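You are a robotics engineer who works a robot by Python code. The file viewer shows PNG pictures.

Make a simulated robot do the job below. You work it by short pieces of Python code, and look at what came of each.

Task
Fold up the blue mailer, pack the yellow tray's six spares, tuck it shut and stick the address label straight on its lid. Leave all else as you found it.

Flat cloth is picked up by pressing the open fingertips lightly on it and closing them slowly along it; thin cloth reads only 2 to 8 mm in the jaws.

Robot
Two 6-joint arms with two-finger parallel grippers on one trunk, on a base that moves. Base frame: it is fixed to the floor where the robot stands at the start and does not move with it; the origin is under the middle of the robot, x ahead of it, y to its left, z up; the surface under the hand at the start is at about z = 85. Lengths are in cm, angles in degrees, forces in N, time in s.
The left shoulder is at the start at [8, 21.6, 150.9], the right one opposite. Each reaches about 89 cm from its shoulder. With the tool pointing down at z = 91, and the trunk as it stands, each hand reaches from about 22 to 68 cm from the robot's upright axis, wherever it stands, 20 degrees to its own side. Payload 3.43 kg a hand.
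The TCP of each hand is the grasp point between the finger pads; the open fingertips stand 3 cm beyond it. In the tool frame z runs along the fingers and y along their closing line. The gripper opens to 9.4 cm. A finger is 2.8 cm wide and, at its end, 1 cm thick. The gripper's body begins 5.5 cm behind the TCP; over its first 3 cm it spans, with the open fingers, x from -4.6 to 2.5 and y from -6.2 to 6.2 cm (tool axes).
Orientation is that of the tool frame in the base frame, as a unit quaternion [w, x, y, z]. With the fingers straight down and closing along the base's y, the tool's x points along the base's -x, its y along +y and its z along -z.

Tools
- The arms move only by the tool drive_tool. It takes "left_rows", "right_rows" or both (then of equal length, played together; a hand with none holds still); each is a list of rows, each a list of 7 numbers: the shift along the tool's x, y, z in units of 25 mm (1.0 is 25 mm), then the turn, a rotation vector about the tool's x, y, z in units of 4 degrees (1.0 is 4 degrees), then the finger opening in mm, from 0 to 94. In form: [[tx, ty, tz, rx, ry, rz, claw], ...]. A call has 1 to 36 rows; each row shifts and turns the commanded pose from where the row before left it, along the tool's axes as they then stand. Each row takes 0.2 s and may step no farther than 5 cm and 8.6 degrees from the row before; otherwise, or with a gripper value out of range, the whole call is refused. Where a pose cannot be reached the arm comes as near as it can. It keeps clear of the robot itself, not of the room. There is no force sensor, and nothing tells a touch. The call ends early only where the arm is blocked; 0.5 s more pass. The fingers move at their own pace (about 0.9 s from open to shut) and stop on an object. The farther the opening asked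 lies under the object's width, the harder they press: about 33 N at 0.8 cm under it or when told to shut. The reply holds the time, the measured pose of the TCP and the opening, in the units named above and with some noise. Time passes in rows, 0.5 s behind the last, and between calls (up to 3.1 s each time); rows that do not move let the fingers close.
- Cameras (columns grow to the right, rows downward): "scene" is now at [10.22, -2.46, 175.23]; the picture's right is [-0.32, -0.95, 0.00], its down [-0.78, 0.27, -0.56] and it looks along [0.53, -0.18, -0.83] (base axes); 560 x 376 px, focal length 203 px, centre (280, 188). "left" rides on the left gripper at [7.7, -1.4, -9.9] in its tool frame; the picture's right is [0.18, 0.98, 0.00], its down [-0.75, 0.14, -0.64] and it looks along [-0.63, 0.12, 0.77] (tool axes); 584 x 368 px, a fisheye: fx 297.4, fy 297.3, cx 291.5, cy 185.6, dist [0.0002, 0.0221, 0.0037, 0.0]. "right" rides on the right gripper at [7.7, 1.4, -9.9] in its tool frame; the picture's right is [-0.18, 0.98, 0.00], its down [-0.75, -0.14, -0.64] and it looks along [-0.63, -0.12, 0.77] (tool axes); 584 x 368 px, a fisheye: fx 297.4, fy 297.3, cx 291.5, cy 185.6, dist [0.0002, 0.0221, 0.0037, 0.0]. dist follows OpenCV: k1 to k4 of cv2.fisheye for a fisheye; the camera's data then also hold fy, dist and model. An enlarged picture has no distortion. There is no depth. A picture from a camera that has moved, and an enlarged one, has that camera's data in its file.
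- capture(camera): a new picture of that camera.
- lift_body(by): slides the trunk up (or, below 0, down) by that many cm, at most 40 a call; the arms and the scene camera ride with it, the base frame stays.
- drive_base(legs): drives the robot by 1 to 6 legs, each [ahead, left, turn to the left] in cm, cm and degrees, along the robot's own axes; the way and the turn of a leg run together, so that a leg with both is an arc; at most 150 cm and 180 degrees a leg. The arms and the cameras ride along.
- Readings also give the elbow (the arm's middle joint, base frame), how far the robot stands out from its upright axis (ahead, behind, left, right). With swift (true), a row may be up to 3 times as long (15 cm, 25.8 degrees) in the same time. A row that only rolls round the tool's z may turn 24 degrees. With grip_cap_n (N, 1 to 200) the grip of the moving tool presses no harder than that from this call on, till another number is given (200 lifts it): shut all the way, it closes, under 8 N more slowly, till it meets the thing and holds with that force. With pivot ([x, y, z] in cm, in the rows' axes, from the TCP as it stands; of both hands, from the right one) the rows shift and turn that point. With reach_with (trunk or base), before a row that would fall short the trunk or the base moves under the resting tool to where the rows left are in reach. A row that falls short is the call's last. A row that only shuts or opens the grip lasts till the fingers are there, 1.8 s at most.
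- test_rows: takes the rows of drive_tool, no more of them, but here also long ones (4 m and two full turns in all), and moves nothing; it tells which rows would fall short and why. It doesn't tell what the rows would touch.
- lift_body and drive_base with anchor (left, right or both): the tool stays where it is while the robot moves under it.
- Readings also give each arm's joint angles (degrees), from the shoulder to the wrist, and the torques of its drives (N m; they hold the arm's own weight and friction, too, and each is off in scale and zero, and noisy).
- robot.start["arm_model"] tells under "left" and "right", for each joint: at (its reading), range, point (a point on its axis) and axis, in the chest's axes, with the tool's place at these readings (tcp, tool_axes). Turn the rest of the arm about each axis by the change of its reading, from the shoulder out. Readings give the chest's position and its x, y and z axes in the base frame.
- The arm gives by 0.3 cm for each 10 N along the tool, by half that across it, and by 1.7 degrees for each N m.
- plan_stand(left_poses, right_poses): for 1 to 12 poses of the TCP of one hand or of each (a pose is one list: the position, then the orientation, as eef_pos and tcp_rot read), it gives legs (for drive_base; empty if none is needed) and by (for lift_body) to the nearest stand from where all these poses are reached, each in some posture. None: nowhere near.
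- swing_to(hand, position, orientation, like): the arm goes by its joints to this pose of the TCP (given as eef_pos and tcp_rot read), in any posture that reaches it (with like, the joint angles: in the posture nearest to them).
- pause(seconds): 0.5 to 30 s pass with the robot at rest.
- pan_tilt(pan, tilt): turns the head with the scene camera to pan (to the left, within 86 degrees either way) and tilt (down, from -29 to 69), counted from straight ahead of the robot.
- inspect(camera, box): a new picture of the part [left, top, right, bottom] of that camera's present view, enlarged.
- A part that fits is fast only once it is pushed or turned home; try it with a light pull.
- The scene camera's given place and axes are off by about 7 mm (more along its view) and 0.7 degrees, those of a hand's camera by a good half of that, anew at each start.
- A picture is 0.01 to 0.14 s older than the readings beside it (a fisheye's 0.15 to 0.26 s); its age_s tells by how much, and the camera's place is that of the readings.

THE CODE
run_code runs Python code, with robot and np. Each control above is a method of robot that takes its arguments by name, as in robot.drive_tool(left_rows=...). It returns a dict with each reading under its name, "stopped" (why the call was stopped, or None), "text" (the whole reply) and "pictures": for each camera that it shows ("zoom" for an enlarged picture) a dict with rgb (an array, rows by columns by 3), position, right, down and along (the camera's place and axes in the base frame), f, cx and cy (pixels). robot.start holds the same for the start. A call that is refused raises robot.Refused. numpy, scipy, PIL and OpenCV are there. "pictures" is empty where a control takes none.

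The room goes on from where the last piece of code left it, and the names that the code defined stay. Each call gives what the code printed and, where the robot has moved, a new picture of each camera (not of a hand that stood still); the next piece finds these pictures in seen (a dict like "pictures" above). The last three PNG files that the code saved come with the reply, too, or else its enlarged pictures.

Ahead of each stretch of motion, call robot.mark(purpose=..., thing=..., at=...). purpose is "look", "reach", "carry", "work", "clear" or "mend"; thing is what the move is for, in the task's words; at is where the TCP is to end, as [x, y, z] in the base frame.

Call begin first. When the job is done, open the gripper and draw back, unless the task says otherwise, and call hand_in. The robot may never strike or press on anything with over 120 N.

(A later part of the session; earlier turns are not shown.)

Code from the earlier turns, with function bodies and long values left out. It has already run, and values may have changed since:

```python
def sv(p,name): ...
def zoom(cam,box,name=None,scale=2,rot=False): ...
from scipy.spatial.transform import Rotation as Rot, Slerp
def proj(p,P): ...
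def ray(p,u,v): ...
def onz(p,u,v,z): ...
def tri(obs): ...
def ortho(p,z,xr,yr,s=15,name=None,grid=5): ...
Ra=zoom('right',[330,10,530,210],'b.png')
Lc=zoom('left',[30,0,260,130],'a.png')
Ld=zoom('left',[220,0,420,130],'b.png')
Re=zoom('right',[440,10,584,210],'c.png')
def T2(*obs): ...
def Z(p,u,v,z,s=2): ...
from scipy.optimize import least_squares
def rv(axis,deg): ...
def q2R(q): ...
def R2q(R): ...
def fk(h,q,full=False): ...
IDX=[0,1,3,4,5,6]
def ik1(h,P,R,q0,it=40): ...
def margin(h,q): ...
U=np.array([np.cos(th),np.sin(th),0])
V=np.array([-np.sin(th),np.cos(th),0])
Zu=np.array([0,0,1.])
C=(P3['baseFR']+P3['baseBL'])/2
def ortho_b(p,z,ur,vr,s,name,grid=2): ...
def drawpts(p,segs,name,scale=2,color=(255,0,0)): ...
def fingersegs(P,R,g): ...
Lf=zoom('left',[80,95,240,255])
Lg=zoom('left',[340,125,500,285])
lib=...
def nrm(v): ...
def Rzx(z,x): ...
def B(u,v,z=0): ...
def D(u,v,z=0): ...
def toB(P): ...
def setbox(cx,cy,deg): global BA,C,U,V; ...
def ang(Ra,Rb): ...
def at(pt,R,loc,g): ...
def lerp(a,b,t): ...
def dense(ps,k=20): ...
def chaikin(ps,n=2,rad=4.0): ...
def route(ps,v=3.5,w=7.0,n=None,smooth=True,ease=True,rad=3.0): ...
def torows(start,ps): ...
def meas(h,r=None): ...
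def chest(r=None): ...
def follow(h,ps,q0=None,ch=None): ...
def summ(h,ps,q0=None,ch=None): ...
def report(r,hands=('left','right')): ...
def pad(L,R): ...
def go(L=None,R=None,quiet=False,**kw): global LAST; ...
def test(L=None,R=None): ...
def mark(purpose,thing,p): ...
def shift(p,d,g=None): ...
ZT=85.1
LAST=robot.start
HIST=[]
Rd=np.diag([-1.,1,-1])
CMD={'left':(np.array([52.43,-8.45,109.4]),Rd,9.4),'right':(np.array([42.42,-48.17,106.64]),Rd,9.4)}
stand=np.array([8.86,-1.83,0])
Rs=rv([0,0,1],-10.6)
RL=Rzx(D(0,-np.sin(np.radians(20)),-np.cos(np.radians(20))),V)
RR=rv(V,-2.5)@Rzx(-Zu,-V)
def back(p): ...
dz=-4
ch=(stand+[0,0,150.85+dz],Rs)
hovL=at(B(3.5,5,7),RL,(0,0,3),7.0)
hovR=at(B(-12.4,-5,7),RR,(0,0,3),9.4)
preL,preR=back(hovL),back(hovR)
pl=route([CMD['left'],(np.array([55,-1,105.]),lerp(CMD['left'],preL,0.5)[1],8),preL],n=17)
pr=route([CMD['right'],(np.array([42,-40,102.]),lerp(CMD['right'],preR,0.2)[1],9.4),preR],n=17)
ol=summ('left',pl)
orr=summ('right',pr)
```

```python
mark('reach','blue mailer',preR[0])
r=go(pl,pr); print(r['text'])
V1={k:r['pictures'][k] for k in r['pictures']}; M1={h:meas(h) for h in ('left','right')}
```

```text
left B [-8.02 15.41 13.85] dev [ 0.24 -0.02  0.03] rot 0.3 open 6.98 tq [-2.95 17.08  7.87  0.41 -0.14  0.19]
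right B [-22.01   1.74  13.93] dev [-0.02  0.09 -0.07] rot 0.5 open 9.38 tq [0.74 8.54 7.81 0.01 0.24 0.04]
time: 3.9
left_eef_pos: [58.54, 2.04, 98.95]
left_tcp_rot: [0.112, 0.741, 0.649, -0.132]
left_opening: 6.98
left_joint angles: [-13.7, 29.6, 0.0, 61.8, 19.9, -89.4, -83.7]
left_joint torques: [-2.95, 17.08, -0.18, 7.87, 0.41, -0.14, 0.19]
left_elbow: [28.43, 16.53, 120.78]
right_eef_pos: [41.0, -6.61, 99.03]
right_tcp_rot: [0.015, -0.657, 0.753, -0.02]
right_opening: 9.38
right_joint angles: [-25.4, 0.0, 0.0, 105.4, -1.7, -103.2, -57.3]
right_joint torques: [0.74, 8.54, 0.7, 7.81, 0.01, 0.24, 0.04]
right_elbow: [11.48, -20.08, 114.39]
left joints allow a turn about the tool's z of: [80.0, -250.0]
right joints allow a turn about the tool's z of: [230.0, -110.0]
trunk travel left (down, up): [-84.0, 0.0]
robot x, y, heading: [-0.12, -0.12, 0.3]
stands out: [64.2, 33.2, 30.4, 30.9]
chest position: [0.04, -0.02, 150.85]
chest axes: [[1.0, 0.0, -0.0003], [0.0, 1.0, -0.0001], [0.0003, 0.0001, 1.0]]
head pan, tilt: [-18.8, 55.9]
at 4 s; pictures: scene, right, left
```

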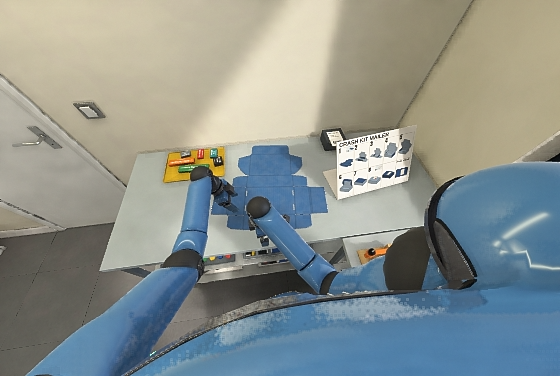

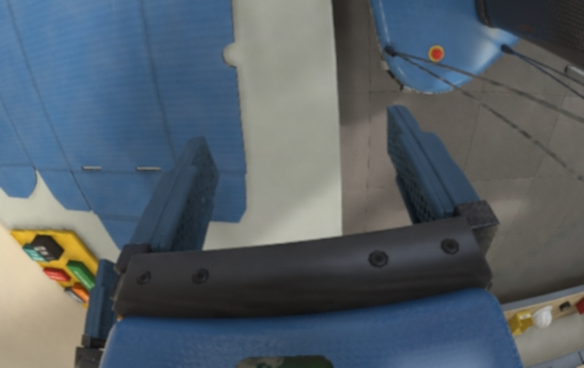

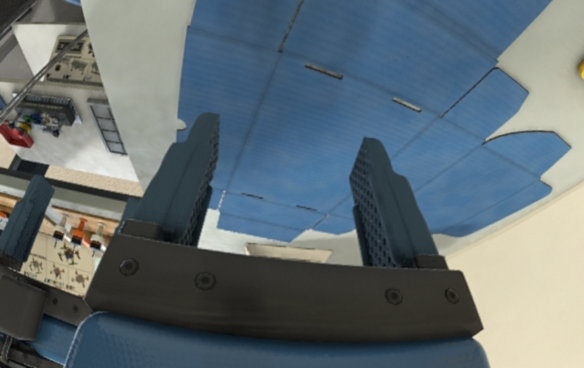

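```python
a=zoom('scene',[334,122,420,200],'a.png',2.2)
R1a=zoom('right',[0,10,270,280],'b.png')
L1a=zoom('left',[150,0,584,300],'c.png')
a=zoom('scene',[205,135,335,235]); S1b=a
```

```text
at 4 s; pictures: a.png, b.png, c.png
```

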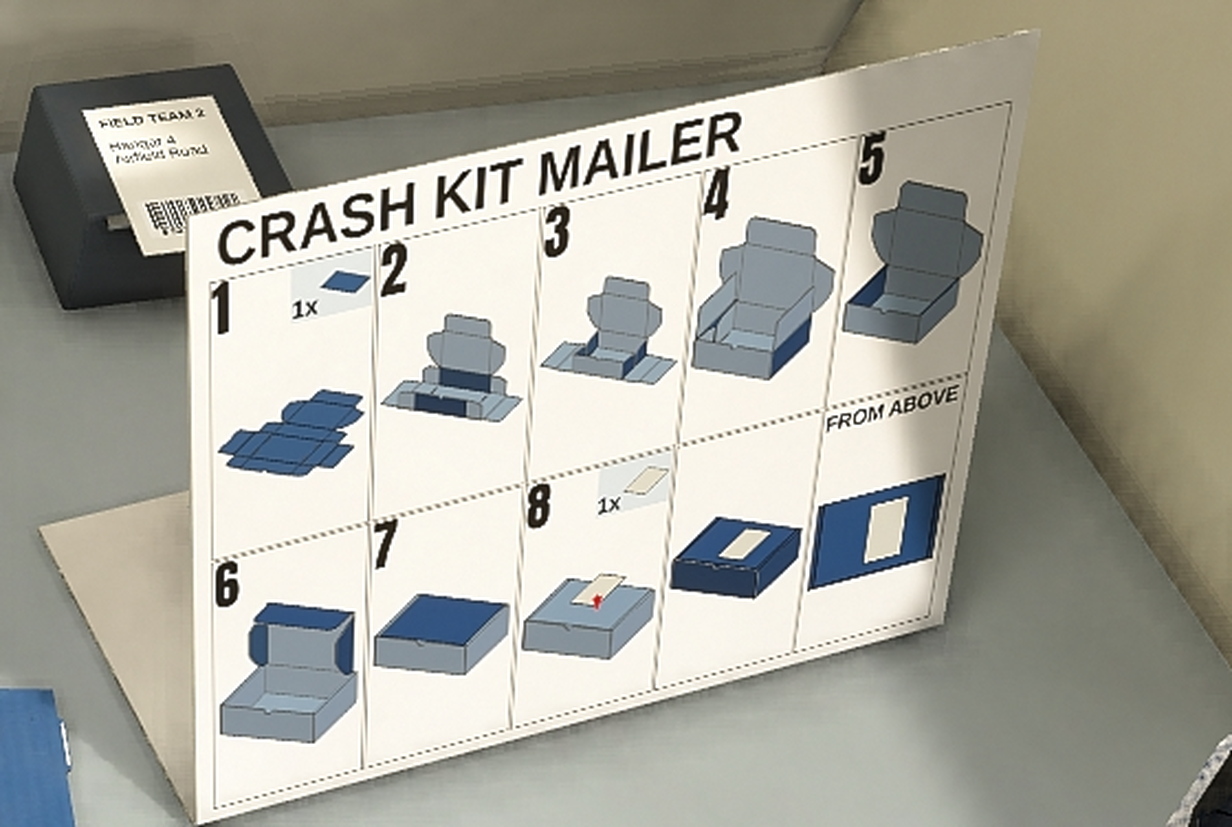

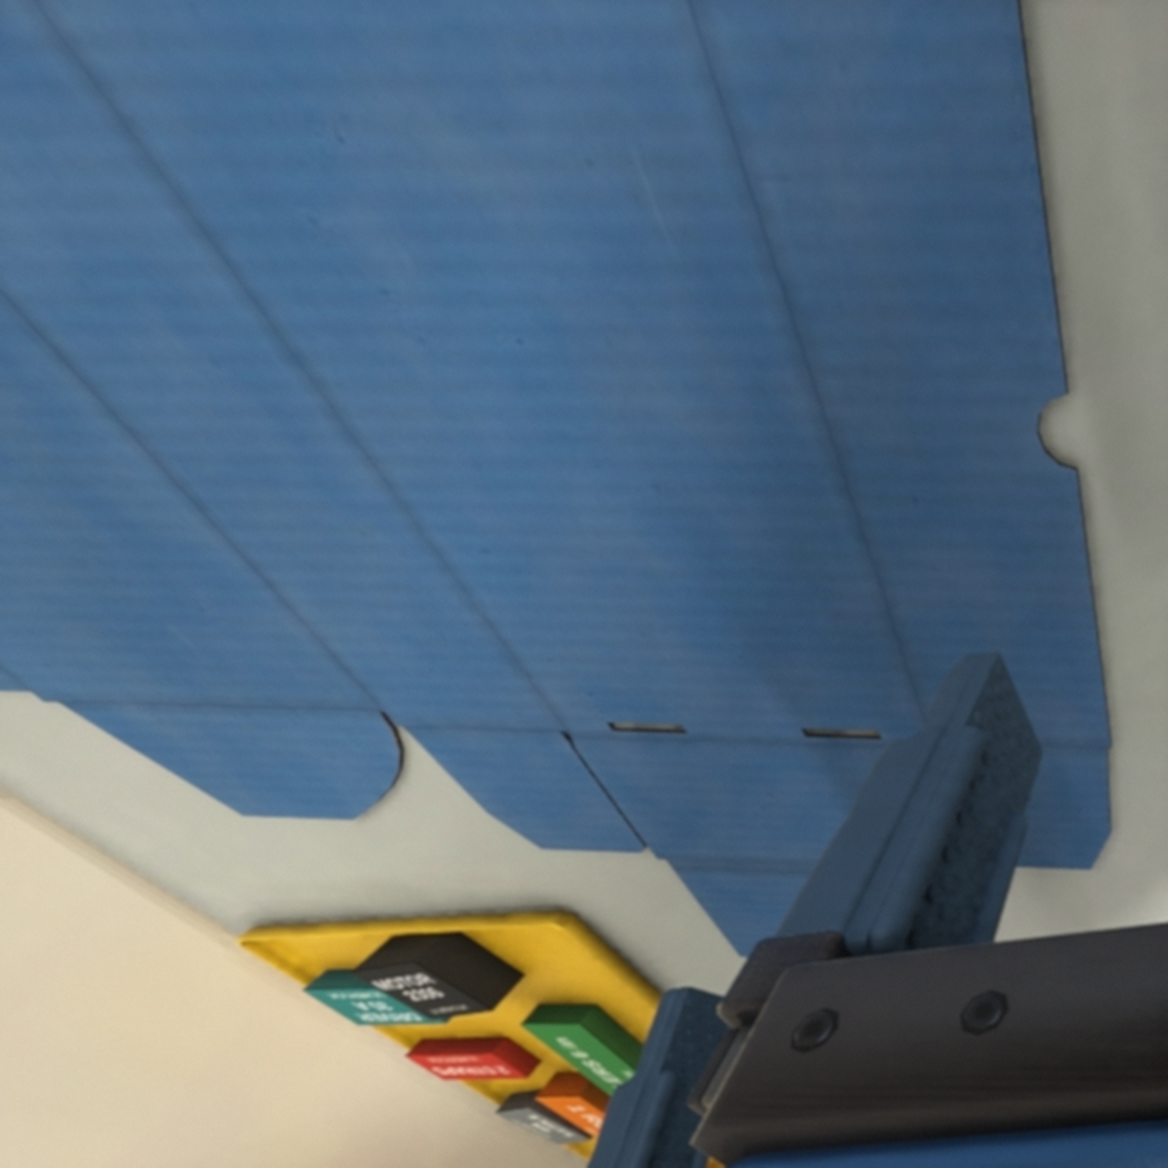

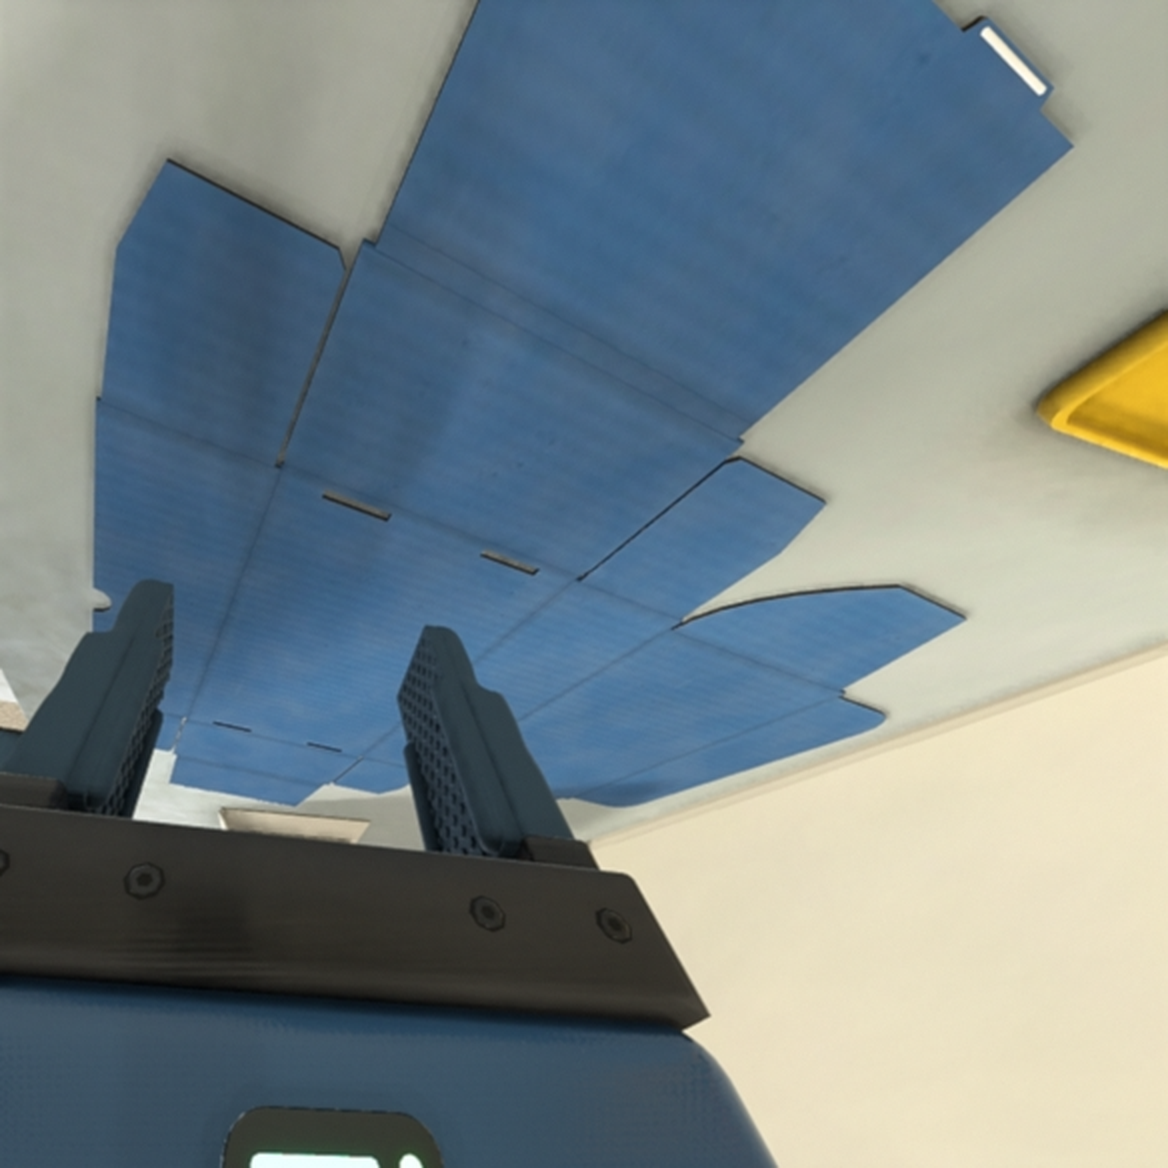

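```python
def ride(r0,r1):
    (p0,c0),(p1,c1)=chest(r0),chest(r1)
    a0=np.degrees(np.arctan2(c0[1,0],c0[0,0])); a1=np.degrees(np.arctan2(c1[1,0],c1[0,0])); Rr=rv([0,0,1],a1-a0)
    for h in CMD: CMD[h]=(p1+Rr@(CMD[h][0]-p0),Rr@CMD[h][1],CMD[h][2])
def base(legs,**kw):
    global LAST
    r=robot.drive_base(legs=legs,**kw)
    if not kw.get('anchor'): ride(LAST,r)
    LAST=r; HIST.append({k:v for k,v in r.items() if k!='pictures'}); print(r['stopped'],r['robot x, y, heading'],r['chest position']); report(r); return r
def trunk(by,**kw):
    global LAST
    r=robot.lift_body(by=by,**kw)
    if not kw.get('anchor'): ride(LAST,r)
    LAST=r; HIST.append({k:v for k,v in r.items() if k!='pictures'}); print(r['stopped'],r['robot x, y, heading'],r['chest position']); report(r); return r
mark('reach','blue mailer',hovR[0])
r=base([[9.0,-1.0,-10.6]]); r=trunk(-4); print(r['text'])
```

```text
None [9.37, -1.86, -10.9] [9.28, -1.91, 150.89]
left B [ 3.93  5.96 13.77] dev [ 0.03  0.   -0.09] rot 0.3 open 6.98 tq [-1.97 17.52  7.93  0.41  0.06  0.13]
right B [-12.21  -5.05  13.8 ] dev [-0.06 -0.02 -0.24] rot 0.5 open 9.38 tq [0.18 8.18 7.79 0.   0.1  0.02]
None [9.36, -1.86, -10.9] [9.09, -1.79, 147.03]
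left B [3.88 5.98 9.86] dev [ 0.2  -0.04 -0.14] rot 0.3 open 6.98 tq [-2.4  17.19  7.66  0.41  0.12  0.09]
right B [-12.35  -5.02   9.92] dev [ 0.02 -0.05 -0.26] rot 0.5 open 9.38 tq [ 0.19  7.77  7.67 -0.03  0.21  0.05]
time: 7.1
left_eef_pos: [66.93, -10.62, 94.96]
left_tcp_rot: [0.1, 0.799, 0.576, -0.142]
left_opening: 6.98
left_joint angles: [-13.7, 29.5, 0.0, 61.5, 19.9, -88.9, -83.9]
left_joint torques: [-2.4, 17.19, -0.02, 7.66, 0.41, 0.12, 0.09]
left_elbow: [40.26, 9.11, 117.13]
right_eef_pos: [48.08, -16.03, 95.02]
right_tcp_rot: [0.014, -0.583, 0.812, -0.02]
right_opening: 9.38
right_joint angles: [-25.2, 0.0, 0.0, 105.2, -1.7, -102.9, -57.4]
right_joint torques: [0.19, 7.77, 0.6, 7.67, -0.03, 0.21, 0.05]
right_elbow: [16.52, -23.76, 110.67]
trunk travel left (down, up): [-80.0, 4.0]
robot x, y, heading: [9.36, -1.86, -10.9]
stands out: [64.1, 40.2, 34.2, 34.7]
chest position: [9.09, -1.79, 147.03]
chest axes: [[0.9825, -0.1862, 0.0002], [0.1862, 0.9825, 0.0], [-0.0002, 0.0, 1.0]]
head pan, tilt: [-18.8, 55.8]
at 7 s; pictures: scene, right, left
```

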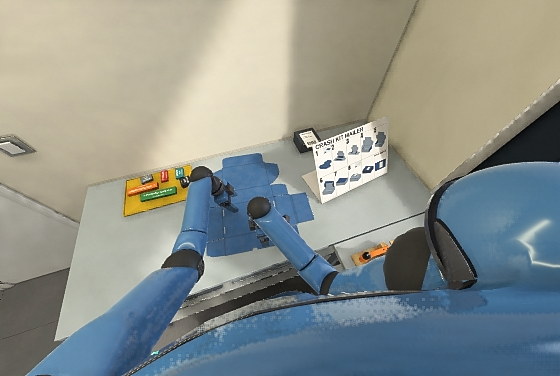

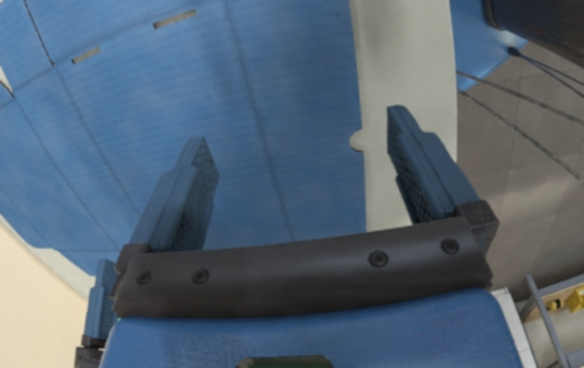

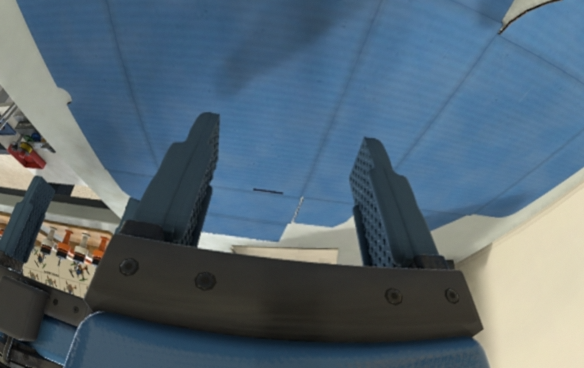

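```python
M2={h:meas(h) for h in ('left','right')}
R2a=zoom('right',[20,0,240,160],'a.png')
R2b=zoom('right',[290,80,430,220],'b.png')
L2a=zoom('left',[230,0,540,240],'c.png')
L2b=zoom('left',[20,50,140,170]); S2=zoom('scene',[195,145,325,265])
print({h:(M2[h][0],) for h in M2}); print(R2a['position'],L2a['position'],r['pictures']['right']['position'],r['pictures']['left']['position'])
```

```text
{'left': (array([ 66.93, -10.62,  94.96]),), 'right': (array([ 48.08, -16.03,  95.02]),)}
Traceback (most recent call last):
  File "code18", line 6, in <module>
    print({h:(M2[h][0],) for h in M2}); print(R2a['position'],L2a['position'],r['pictures']['right']['position'],r['pictures']['left']['position'])
                                                                              ~~~~~~~~~~~~~^^^^^^^^^
KeyError: 'right'
at 7 s; pictures: a.png, b.png, c.png
```

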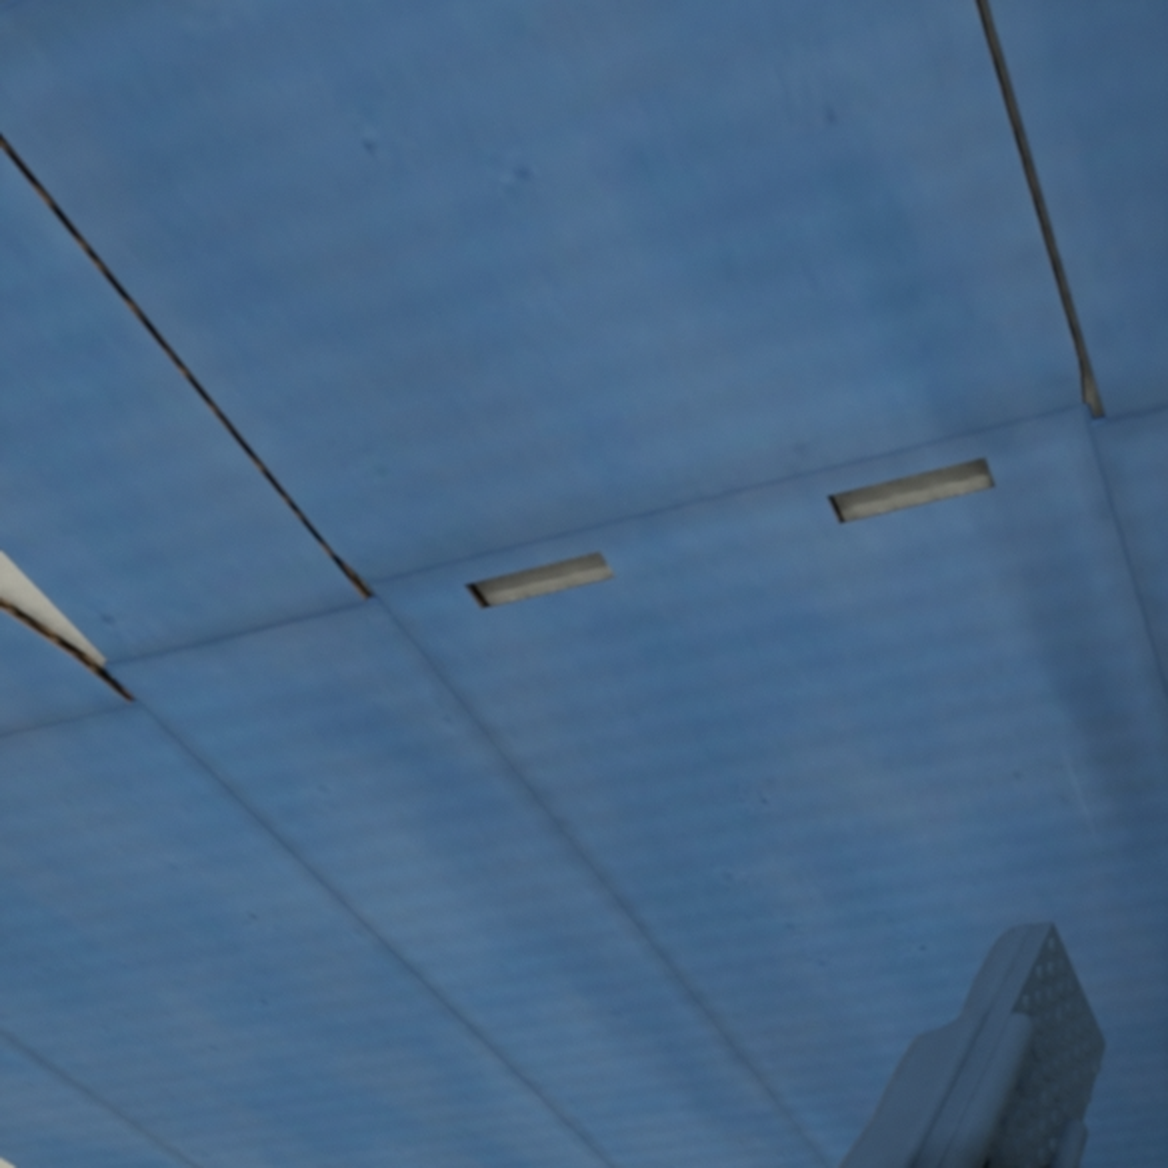

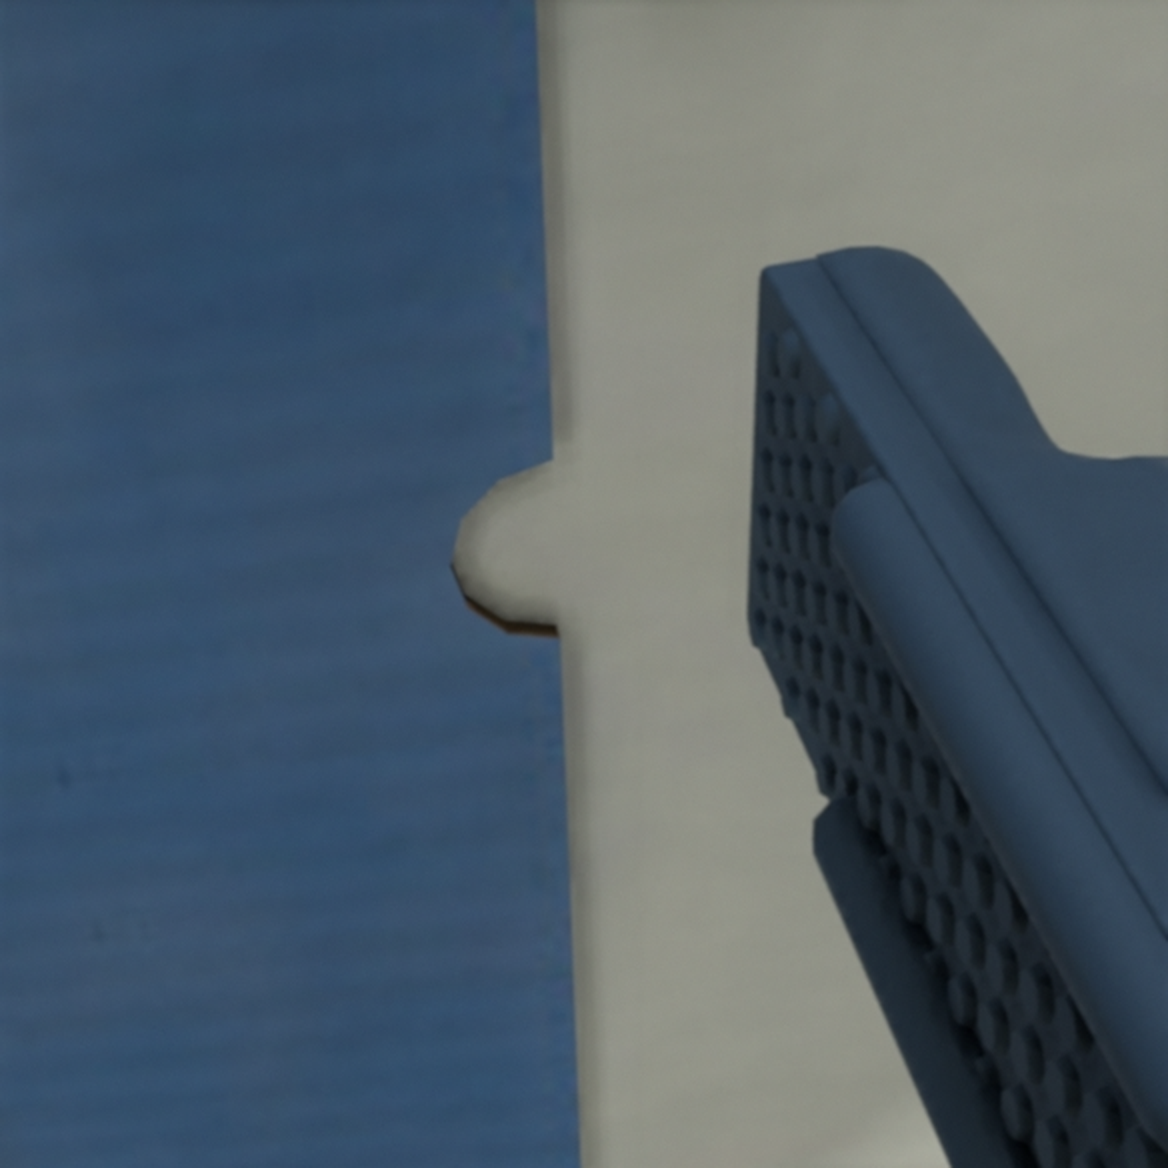

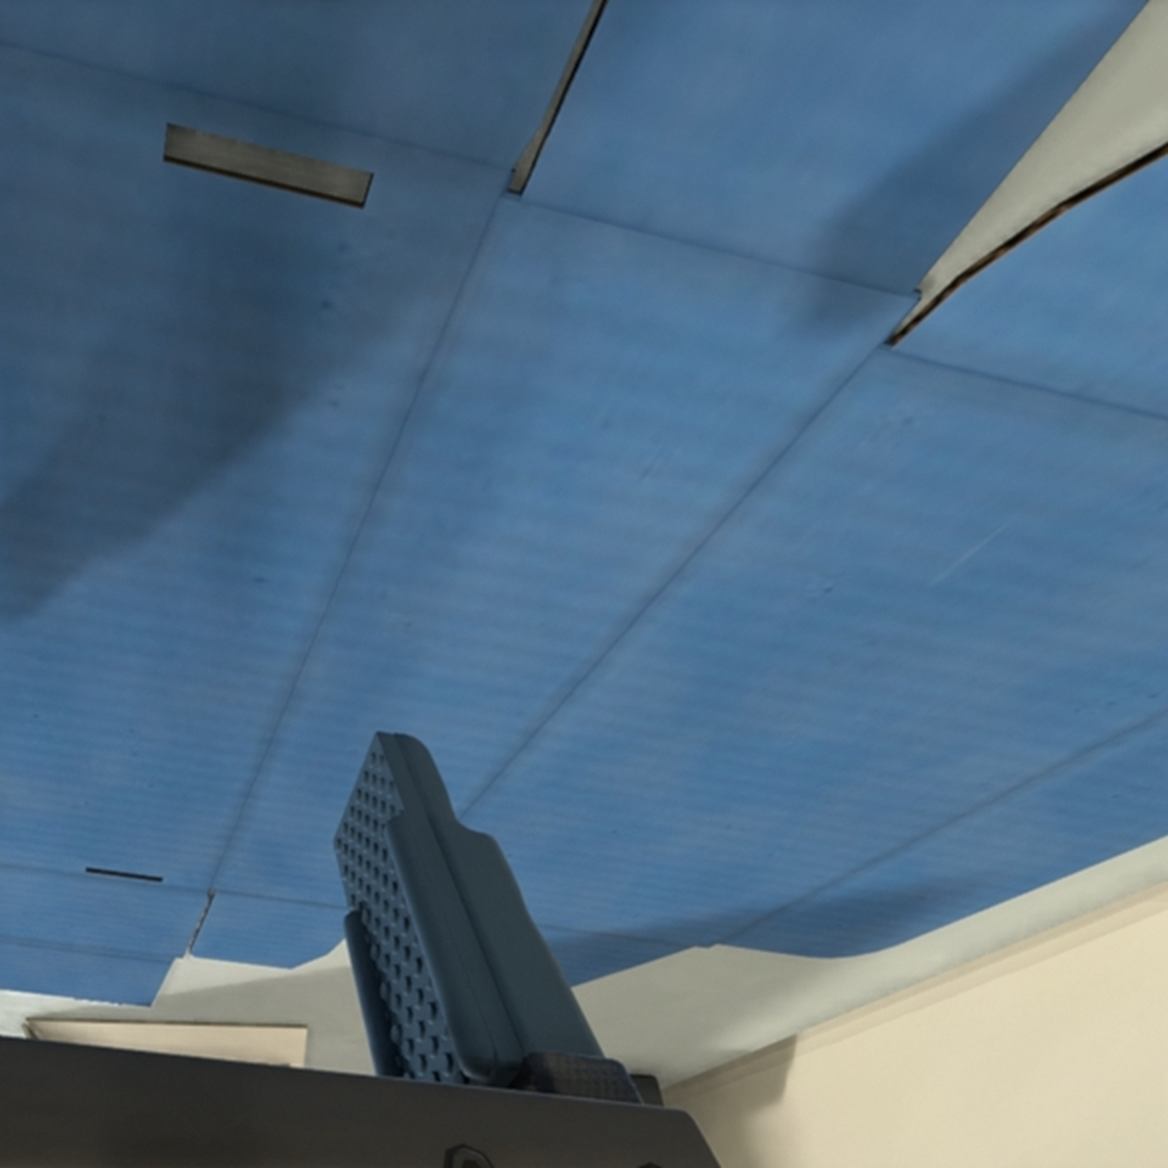

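```python
M0={h:meas(h,robot.start) for h in ('left','right')}
# feature: (param key, sign u, sign v)
F0={'in':(7.5,28.95),'out':(8.3,20.75),'base':(8.35,12.6),'front':(16.0,12.65),'sAi':(6.1,11.95),'sBi':(2.75,11.95),'sAo':(6.1,12.4),'sBo':(2.75,12.4),'ear1':(14.2,20.3),'ear2':(15.45,17.85),'notch':(16.0,1.1),'hinge':(16.15,11.7),'w1':(23,18.6),'w2':(29.3,18.6)}
OBS=[(Lc,'left',0,[('in',-1,-1,69,98),('in',1,-1,191,671),('out',-1,-1,446,274),('out',1,-1,465,801),('base',-1,-1,757,449),('front',-1,-1,804,120),('sAi',-1,-1,766,537),('sBi',-1,-1,750,640),('ear1',1,-1,482,928),('sBi',1,-1,728,777),('sAi',1,-1,717,853),('base',1,-1,694,896)]),
(Ld,'left',0,[('notch',-1,-1,316,118),('notch',-1,1,421,188),('base',-1,1,681,817),('sAo',-1,1,624,889),('sBo',-1,1,553,993),('front',-1,1,890,507),('ear1',-1,1,1094,752),('ear2',-1,1,1053,651),('out',-1,1,938,957),('in',-1,1,1145,1103)]),
(Ra,'right',0,[('in',-1,-1,168,514),('in',1,-1,38,953),('out',-1,-1,466,528),('out',1,-1,248,993),('base',-1,-1,744,571),('front',-1,-1,950,241),('sAi',-1,-1,713,652),('sBi',-1,-1,646,755),('ear1',1,-1,208,1104),('ear1',-1,-1,604,279),('ear2',-1,-1,734,233)]),
(Re,'right',0,[('notch',-1,-1,841,407),('notch',-1,1,913,419),('base',-1,1,972,744),('sAo',-1,1,893,807),('sBo',-1,1,797,890),('base',1,1,549,1107),('in',1,1,900,1131)]),
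(R1a,'right',1,[('notch',-1,-1,1067,393),('notch',-1,1,1077,469),('base',1,1,562,731),('hinge',1,1,381,711),('w1',1,1,353,820),('w2',1,1,244,815),('ear1',1,1,540,849),('ear1',-1,1,1091,868),('front',-1,1,1111,748),('sAi',1,1,609,722),('sBo',1,1,686,732),('sBi',-1,1,803,729),('sAo',-1,1,880,739)]),
(L1a,'left',1,[('ear1',-1,1,167,159),('ear2',-1,1,118,244),('front',-1,1,97,397),('base',-1,1,277,467),('out',-1,1,363,239),('out',1,1,744,441),('in',1,1,1074,147),('ear1',1,1,826,501),('base',1,1,578,581),('hinge',1,1,674,628),('w1',1,1,902,586),('w2',1,1,967,618),('sAi',-1,1,322,497),('sBi',-1,1,386,520),('sBi',1,1,480,556),('sAi',1,1,535,574),('in',1,-1,298,805),('in',-1,-1,171,783)]),
(R2a,'right',2,[('base',-1,-1,1103,418),('sAi',-1,-1,995,486),('sBi',-1,-1,840,523),('sBi',1,-1,615,575),('sAi',1,-1,482,607),('base',1,-1,370,598),('hinge',1,-1,132,702)]),
(R2b,'right',2,[('notch',-1,-1,553,460),('notch',-1,1,559,637)]),
(L2a,'left',2,[('sBi',1,1,164,160),('sAi',1,1,363,207),('base',1,1,509,192),('hinge',1,1,886,344),('base',1,-1,213,890),('in',1,-1,152,1004),('out',1,-1,176,958)])]
FK=list(F0)
def camfix(p,d6,e6=None):
    A=np.array([p['right'],p['down'],p['along']]).T; q=dict(p)
    d6=np.asarray(d6,float)+(0 if e6 is None else e6)
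    q['position']=p['position']+A@d6[:3]; A=A@Rot.from_rotvec(np.radians(d6[3:])).as_matrix()
    q['right'],q['down'],q['along']=A.T; return q
def unpack(x):
    return x[:4],{'left':x[4:10],'right':x[10:16]},x[16:52].reshape(2,3,6),dict(zip(FK,x[52:].reshape(-1,2)))
def res(x):
    bx,cm,e,f=unpack(x); t=np.radians(bx[2]); u=np.array([np.cos(t),np.sin(t),0]); v=np.array([-np.sin(t),np.cos(t),0]); c=np.array([bx[0],bx[1],bx[3]]); o=[]
    for p,h,k,ob in OBS:
        q=camfix(p,cm[h],e[int(h=='right'),k])
        P=np.array([c+f[n][0]*su*u+f[n][1]*sv_*v for n,su,sv_,_,_ in ob]); o+=list(((proj(q,P)*2-np.array([b[3:] for b in ob]))/2.0).ravel())
    for h in cm: o+=list(cm[h][:3]/0.3)+list(cm[h][3:]/0.35)
    o+=list((e/np.array([.07,.07,.07,.15,.15,.15])).ravel()); return np.array(o)
x0=np.r_[61.38,-15.1,-18.1,85.3,np.zeros(48),np.array([F0[k] for k in FK]).ravel()]
s=least_squares(res,x0,loss='soft_l1'); bx,CM,e,f=unpack(s.x); print(bx,CM,e,f,np.sqrt(np.mean(s.fun**2)),np.abs(s.fun).max())
sd=np.sqrt(np.diag(np.linalg.inv(s.jac.T@s.jac))); print(sd[:16])
def tocam(p,M): return M[1].T@(p['position']-M[0])
print(tocam(Lc,M0['left']),tocam(L1a,M1['left']),tocam(L2a,M2['left']),tocam(Ra,M0['right']),tocam(R1a,M1['right']),tocam(R2a,M2['right']))
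```

```text
[ 60.85 -15.1  -18.03  85.29] {'left': array([ 0.14, -0.39, -0.07, -0.21, -0.21,  0.18]), 'right': array([-0.2 , -0.05, -0.5 , -0.03, -0.  , -0.28])} [[[-0.   -0.03  0.02  0.07 -0.05  0.06]
  [-0.03  0.03 -0.   -0.12  0.04 -0.14]
  [ 0.04 -0.01 -0.02 -0.   -0.03  0.09]]

 [[-0.01 -0.   -0.01 -0.03 -0.1  -0.1 ]
  [-0.04 -0.02  0.01  0.06  0.03  0.01]
  [ 0.03  0.02 -0.02 -0.04  0.05  0.04]]] {'in': array([ 7.56, 28.87]), 'out': array([ 8.27, 20.69]), 'base': array([ 8.29, 12.55]), 'front': array([15.9 , 12.55]), 'sAi': array([ 5.99, 11.94]), 'sBi': array([ 2.64, 11.94]), 'sAo': array([ 5.96, 12.4 ]), 'sBo': array([ 2.64, 12.39]), 'ear1': array([14.13, 20.22]), 'ear2': array([15.37, 17.74]), 'notch': array([15.92,  1.09]), 'hinge': array([16.1 , 11.75]), 'w1': array([22.9 , 18.58]), 'w2': array([28.64, 18.53])} 0.57761845238701 3.4133455208369696
[0.09 0.07 0.14 0.26 0.09 0.23 0.2  0.15 0.15 0.16 0.08 0.2  0.21 0.16 0.14 0.15]
[  7.64  -1.39 -10.04] [ 7.79 -1.53 -9.89] [ 7.7  -1.49 -9.9 ] [  7.83   1.54 -10.  ] [  7.77   1.43 -10.02] [ 7.66  1.24 -9.96]
at 7 s; pictures: none, as the robot has not moved
```

```python
def camT(h):
    ps=[(Lc,M0),(L1a,M1),(L2a,M2)] if h=='left' else [(Ra,M0),(R1a,M1),(R2a,M2)]
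    A=Rot.from_matrix([M[h][1].T@np.array([p['right'],p['down'],p['along']]).T for p,M in ps]).mean().as_matrix()
    return np.array([7.72,-1.43 if h=='left' else 1.43,-9.93]),A
CT={h:camT(h) for h in ('left','right')}; print(CT)
def intool(p,h):
    q=dict(p); q['position']=CT[h][0]; q['right'],q['down'],q['along']=CT[h][1].T; return q
FO=[(Lf,'left',1.5,9.39,[(1,-1,672,171),(-1,-1,680,366)]),(Lg,'left',1.5,9.39,[(1,1,206,142),(-1,1,125,318)]),(L2a,'left',2,6.98,[(1,1,378,732),(-1,1,333,843)]),
    (R2b,'right',2,9.38,[(1,1,763,269),(-1,1,749,641)]),(R2a,'right',2,9.38,[(1,-1,1054,923),(-1,-1,1105,1045)])]
def res2(x):
    o=list(res(x[:-3])); w,zt,dy=x[-3:]; cm=unpack(x[:-3])[1]
    for p,h,sc,g,ob in FO:
        q=camfix(intool(p,h),cm[h]); P=np.array([[sx*w,sy*(g/2+dy),zt] for sx,sy,_,_ in ob])
        o+=list(((proj(q,P)*sc-np.array([b[2:] for b in ob]))/3.0).ravel())
    return np.array(o+[(zt-3)/0.1,dy/0.05])
s2=least_squares(res2,np.r_[s.x,1.3,3,0],loss='soft_l1'); bx,CM,e,f=unpack(s2.x[:-3]); print(bx,CM,s2.x[-3:],s2.fun[-22:]); print(np.sqrt(np.diag(np.linalg.inv(s2.jac.T@s2.jac)))[:16]); print(f)
```

```text
{'left': (array([ 7.72, -1.43, -9.93]), array([[ 0.18, -0.75, -0.63],
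       [ 0.98,  0.14,  0.12],
       [-0.  , -0.64,  0.77]])), 'right': (array([ 7.72,  1.43, -9.93]), array([[-0.18, -0.75, -0.63],
       [ 0.98, -0.14, -0.12],
       [-0.  , -0.64,  0.77]]))}
[ 60.9  -15.15 -18.02  85.23] {'left': array([ 0.13, -0.44,  0.01, -0.23, -0.21,  0.18]), 'right': array([-0.3 , -0.06, -0.45,  0.  , -0.06, -0.31])} [1.39 2.98 0.1 ] [ 0.25 -1.03  0.25  2.74 -0.11 -0.24 -0.28  0.33 -0.42 -0.43 -0.22 -0.1  -0.06  1.08  0.01 -2.33 -1.27 -0.04 -0.19  0.97 -0.22  1.95]
[0.06 0.05 0.12 0.11 0.05 0.08 0.11 0.15 0.15 0.14 0.04 0.08 0.11 0.16 0.12 0.13]
{'in': array([ 7.56, 28.88]), 'out': array([ 8.28, 20.69]), 'base': array([ 8.29, 12.55]), 'front': array([15.91, 12.55]), 'sAi': array([ 5.99, 11.94]), 'sBi': array([ 2.64, 11.94]), 'sAo': array([ 5.96, 12.41]), 'sBo': array([ 2.64, 12.39]), 'ear1': array([14.13, 20.23]), 'ear2': array([15.38, 17.75]), 'notch': array([15.92,  1.09]), 'hinge': array([16.1 , 11.76]), 'w1': array([22.91, 18.59]), 'w2': array([28.65, 18.54])}
at 7 s; pictures: none, as the robot has not moved
```

```python
ZT=85.05; setbox(60.9,-15.15,-18.02)
CMD['left']=shift(CMD['left'],np.array([0.06,-0.04,-0.08])); CMD['right']=shift(CMD['right'],np.array([-0.02,0.0,-0.18]))
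CMD['right']=(CMD['right'][0],lerp(CMD['right'],meas('right'),0.7)[1],9.4)
RL=Rzx(D(0,-np.sin(np.radians(20)),-np.cos(np.radians(20))),V); RR=rv(V,-2.5)@Rzx(-Zu,-V)
holdL=at(B(3.5,6.0,-0.15),RL,(1.4,0,3),7.0)
r0=at(B(-16.5,-5,0.35),RR,(0,4.7,3),9.4)
pl=route([CMD['left'],shift(holdL,0.8*Zu)],n=5)+route([shift(holdL,0.8*Zu),holdL],n=3)
pr=route([CMD['right'],r0],n=8)
summ('left',pl);summ('right',pr)
mark('reach','blue mailer, front wall',r0[0]); r=go(pl,pr)
def shot(cam,box=None,name=None,scale=2):
    p=zoom(cam,box,name,scale) if box else robot.capture(camera=cam)['pictures'][cam]
    return camfix(p,CM[cam]) if cam in CM else p
a=shot('right',[300,40,460,200],'a.png',1.5); b=shot('left',[130,50,450,250],'b.png',1.5)
```

```text
left 8 rows err 0.01 margin 27@0 dq 4 elbowz 117 wristz 107 minJ6 76 q@ [-14.  29.  61.  20. -88. -84.] qend [-14.  31.  46.  20. -76. -88.]
right 8 rows err 0.00 margin 13@0 dq 2 elbowz 111 wristz 109 minJ6 91 q@ [ -25.   -0.  105.   -2. -102.  -58.] qend [-25.  -1.  94.  -1. -91. -58.]
left B [3.73 5.62 3.46] dev [ 0.23 -0.09  0.31] rot 0.2 open 6.98 tq [-2.46 13.48  5.15 -0.16  0.23  0.2 ]
right B [-12.06  -4.96   3.57] dev [-0.12  0.04  0.02] rot 0.2 open 9.38 tq [ 0.27  7.64  7.99 -0.04  0.2   0.  ]
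at 9 s; pictures: scene, right, left, a.png, b.png
```

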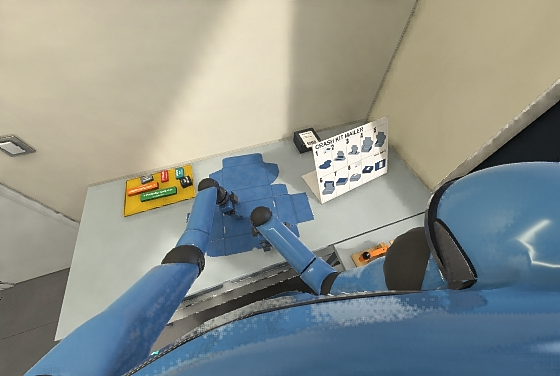

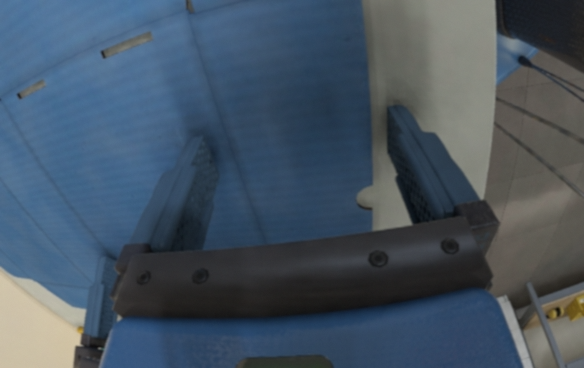

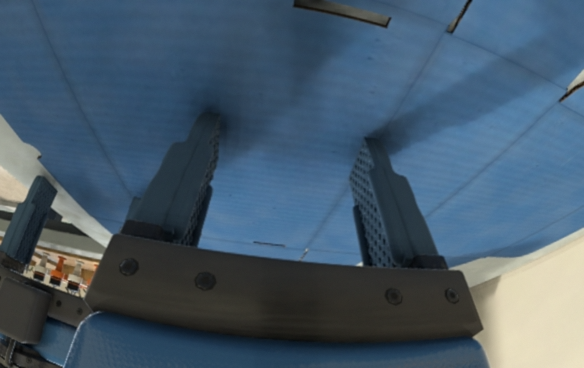

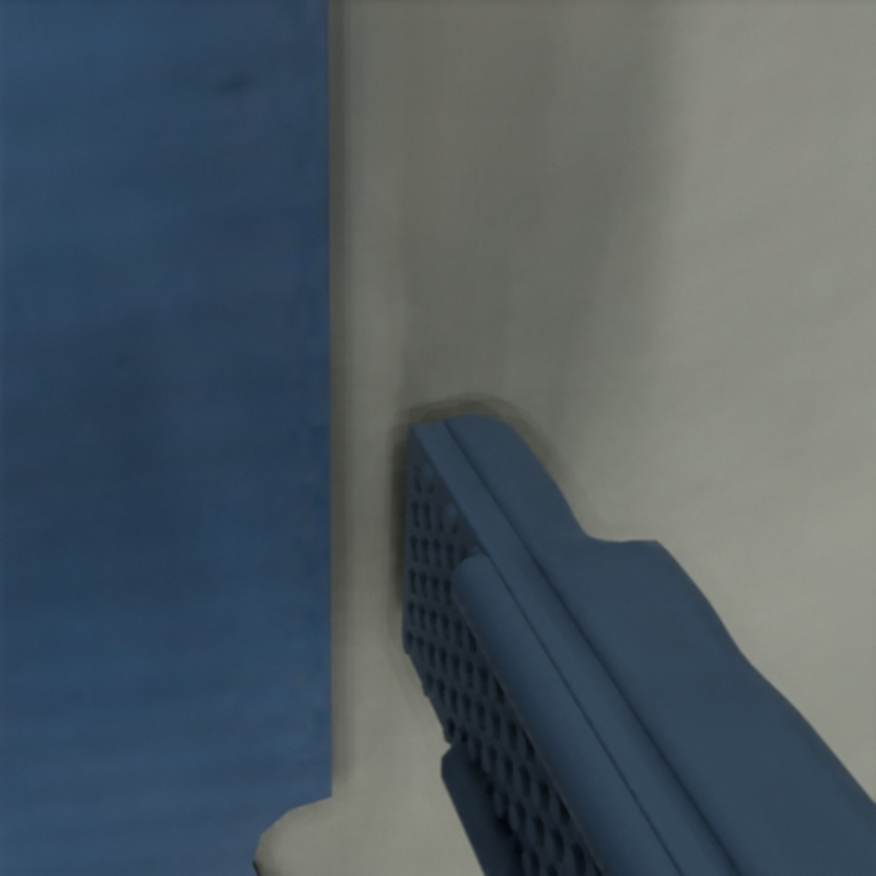

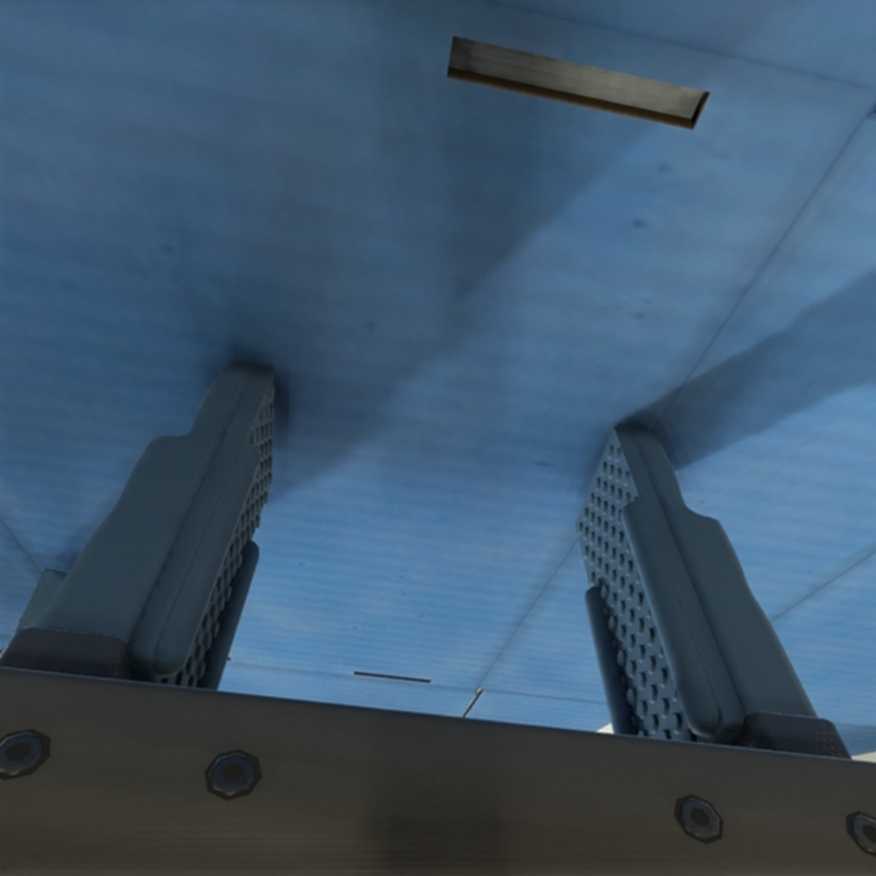

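```python
r1=at(B(-16.25,-5,0.0),RR,(0,4.7,3),9.4)
r2=(r1[0],r1[1],7.9)
mark('work','blue mailer, front wall',r1[0])
r=go(None,[lerp(CMD['right'],r1,0.6),r1,r1,r2,r2,r2],grip_cap_n=4); report(r,['left'])
a=shot('right',[300,40,460,200],'a.png',1.2)
```

```text
right B [-11.9   -5.11   3.16] dev [-0.22 -0.11 -0.04] rot 0.2 open 7.93 tq [ 0.61  9.91  8.55 -0.49  1.14  0.04]
left B [3.76 5.63 3.46] dev [ 0.26 -0.08  0.31] rot 0.2 open 6.98 tq [-2.28 13.4   4.57  0.    0.    0.15]
at 12 s; pictures: scene, right, a.png
```

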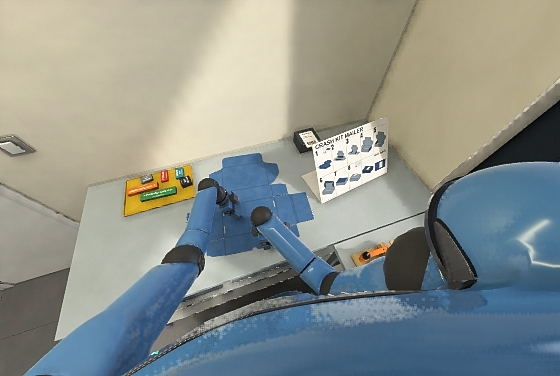

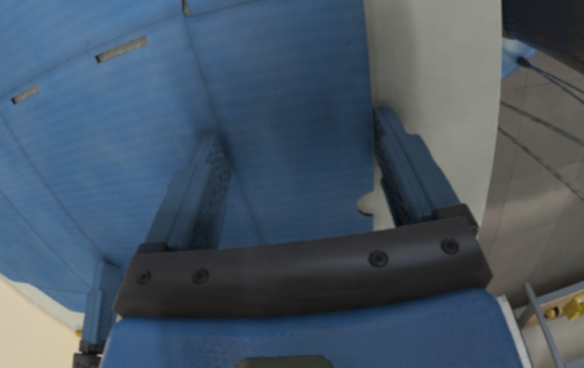

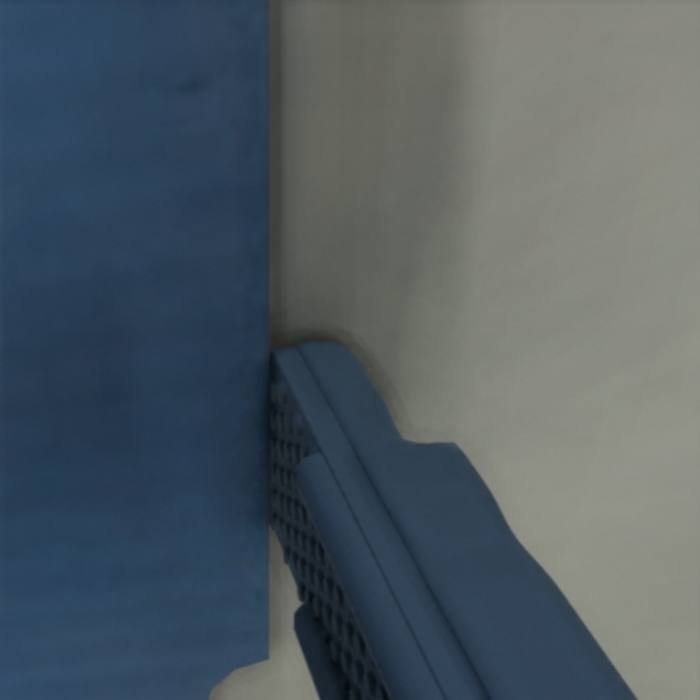

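```python
def arcF(t): 
    t=np.radians(t); return shift(r2,D(7.62*(1-np.cos(t)),0,7.62*np.sin(t)))
mark('work','blue mailer, front wall',arcF(55)[0])
r=go(None,[arcF(t) for t in (2,6,12,20,28,36,44,51,55)]); report(r,['left'])
```

```text
right B [-8.46 -5.05  9.4 ] dev [-0.03 -0.05 -0.04] rot 0.4 open 7.87 tq [ 0.03  9.45  7.66 -0.09  0.11 -0.01]
left B [3.77 5.7  3.6 ] dev [ 0.27 -0.01  0.45] rot 0.1 open 6.98 tq [-2.77 12.54  5.02 -0.06  0.05  0.05]
at 14 s; pictures: scene, right
```

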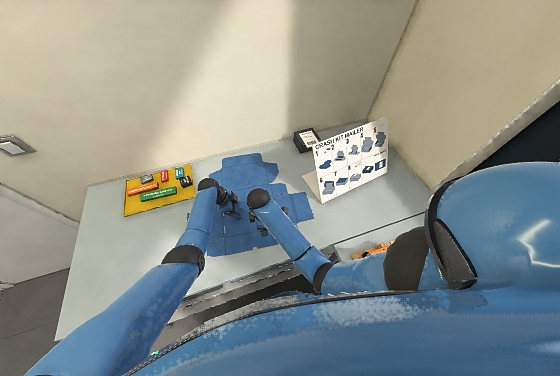

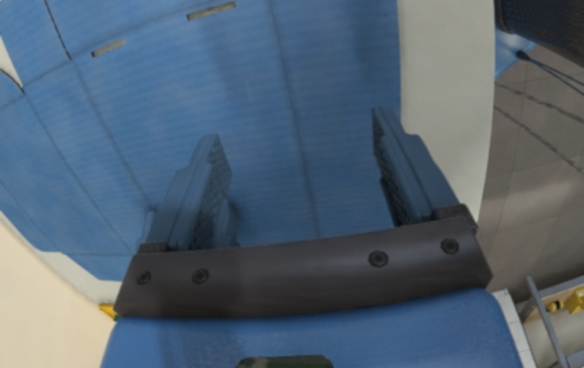

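```python
boxlib=r'''
TB=0.16
def panels(A):
    """A: fold angles; returns dict name -> polygon (box coords u,v,z) of the inner (top) face"""
    g=lambda k:A.get(k,0.)
    def hinge(p,ax,deg):
        Rm=rv(ax,deg); p=np.array(p,float); return lambda X:(np.asarray(X,float)-p)@Rm.T+p
    z=TB; hz=A.get('hz',TB/2); P={}
    def poly(pts): return np.array([(a,b,z) for a,b in pts],float)
    P['base']=poly([(-8.29,-12.85),(-8.29,12.85),(8.29,12.85),(8.29,-12.85)])
    hF=hinge((-8.29,0,hz),(0,1,0),g('F')); hB=hinge((8.29,0,hz),(0,-1,0),g('B'))
    hD=hinge((16.1,0,hz),(0,-1,0),g('D')); hT=hinge((32.3,0,hz),(0,-1,0),g('T'))
    P['F']=hF(poly([(-8.29,-12.55),(-15.91,-12.55),(-15.91,-1.09),(-14.82,0),(-15.91,1.09),(-15.91,12.55),(-8.29,12.55)]))
    P['B']=hB(poly([(8.29,-12.55),(16.1,-12.55),(16.1,12.55),(8.29,12.55)]))
    P['D']=hB(hD(poly([(16.1,-11.76),(32.3,-11.76),(32.3,11.76),(16.1,11.76)])))
    P['T']=hB(hD(hT(poly([(32.3,-11.15),(37.6,-11.15),(39.0,-10.6),(39.5,-9.2),(39.5,9.2),(39.0,10.6),(37.6,11.15),(32.3,11.15)]))))
    for s,n in ((1,'L'),(-1,'R')):
        for su,m,hh in ((-1,'F',hF),(1,'B',hB)):
            he=hinge((0,s*12.55,hz),(s,0,0),g('e'+m+n))
            P['e'+m+n]=hh(he(poly([(su*a,s*b) for a,b in [(8.5,12.55),(15.75,12.55),(15.38,17.75),(14.13,20.23),(8.9,20.23),(8.5,19.85)]])))
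        hw=hinge((0,s*11.76,hz),(s,0,0),g('w'+n))
        P['w'+n]=hB(hD(hw(poly([(a,s*b) for a,b in [(16.3,11.76),(16.7,13.2),(17.7,14.7),(19.9,16.6),(22.9,18.57),(28.65,18.57),(31.4,11.76)]]))))
        h1=hinge((0,s*12.85,hz),(s,0,0),g('o'+n)); h2=hinge((0,s*20.69,hz),(s,0,0),g('s'+n)); h3=hinge((0,s*21.39,hz),(s,0,0),g('i'+n))
        P['o'+n]=h1(poly([(-8.28,s*12.85),(-8.28,s*20.69),(8.28,s*20.69),(8.28,s*12.85)]))
        P['s'+n]=h1(h2(poly([(-7.9,s*20.69),(-7.9,s*21.39),(7.9,s*21.39),(7.9,s*20.69)])))
        P['i'+n]=h1(h2(h3(poly([(-7.9,s*21.39),(-7.56,s*28.88),(7.56,s*28.88),(7.9,s*21.39)]))))
        for su in (1,-1): P['slot%s%d'%(n,su)]=poly([(su*2.64,s*11.94),(su*5.98,s*11.94),(su*5.98,s*12.4),(su*2.64,s*12.4)])
    return P
def W(X): X=np.asarray(X,float); return B(0,0,0)+X[...,:1]*U+X[...,1:2]*V+X[...,2:3]*Zu
def over(p,A,name,scale=2,only=None):
    return drawpts(p,[W(np.r_[x,x[:1]]) for k,x in panels(A).items() if only is None or k in only],name,scale,(255,60,0))
'''
open('boxlib.py','w').write(boxlib); exec(boxlib)
a=shot('right',[100,0,460,250]); over(a,{},'a.png',1.6)
b=shot('left',[0,30,200,230]); over(b,{},'b.png',1.4);
```

```text
at 14 s; pictures: a.png, b.png
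```

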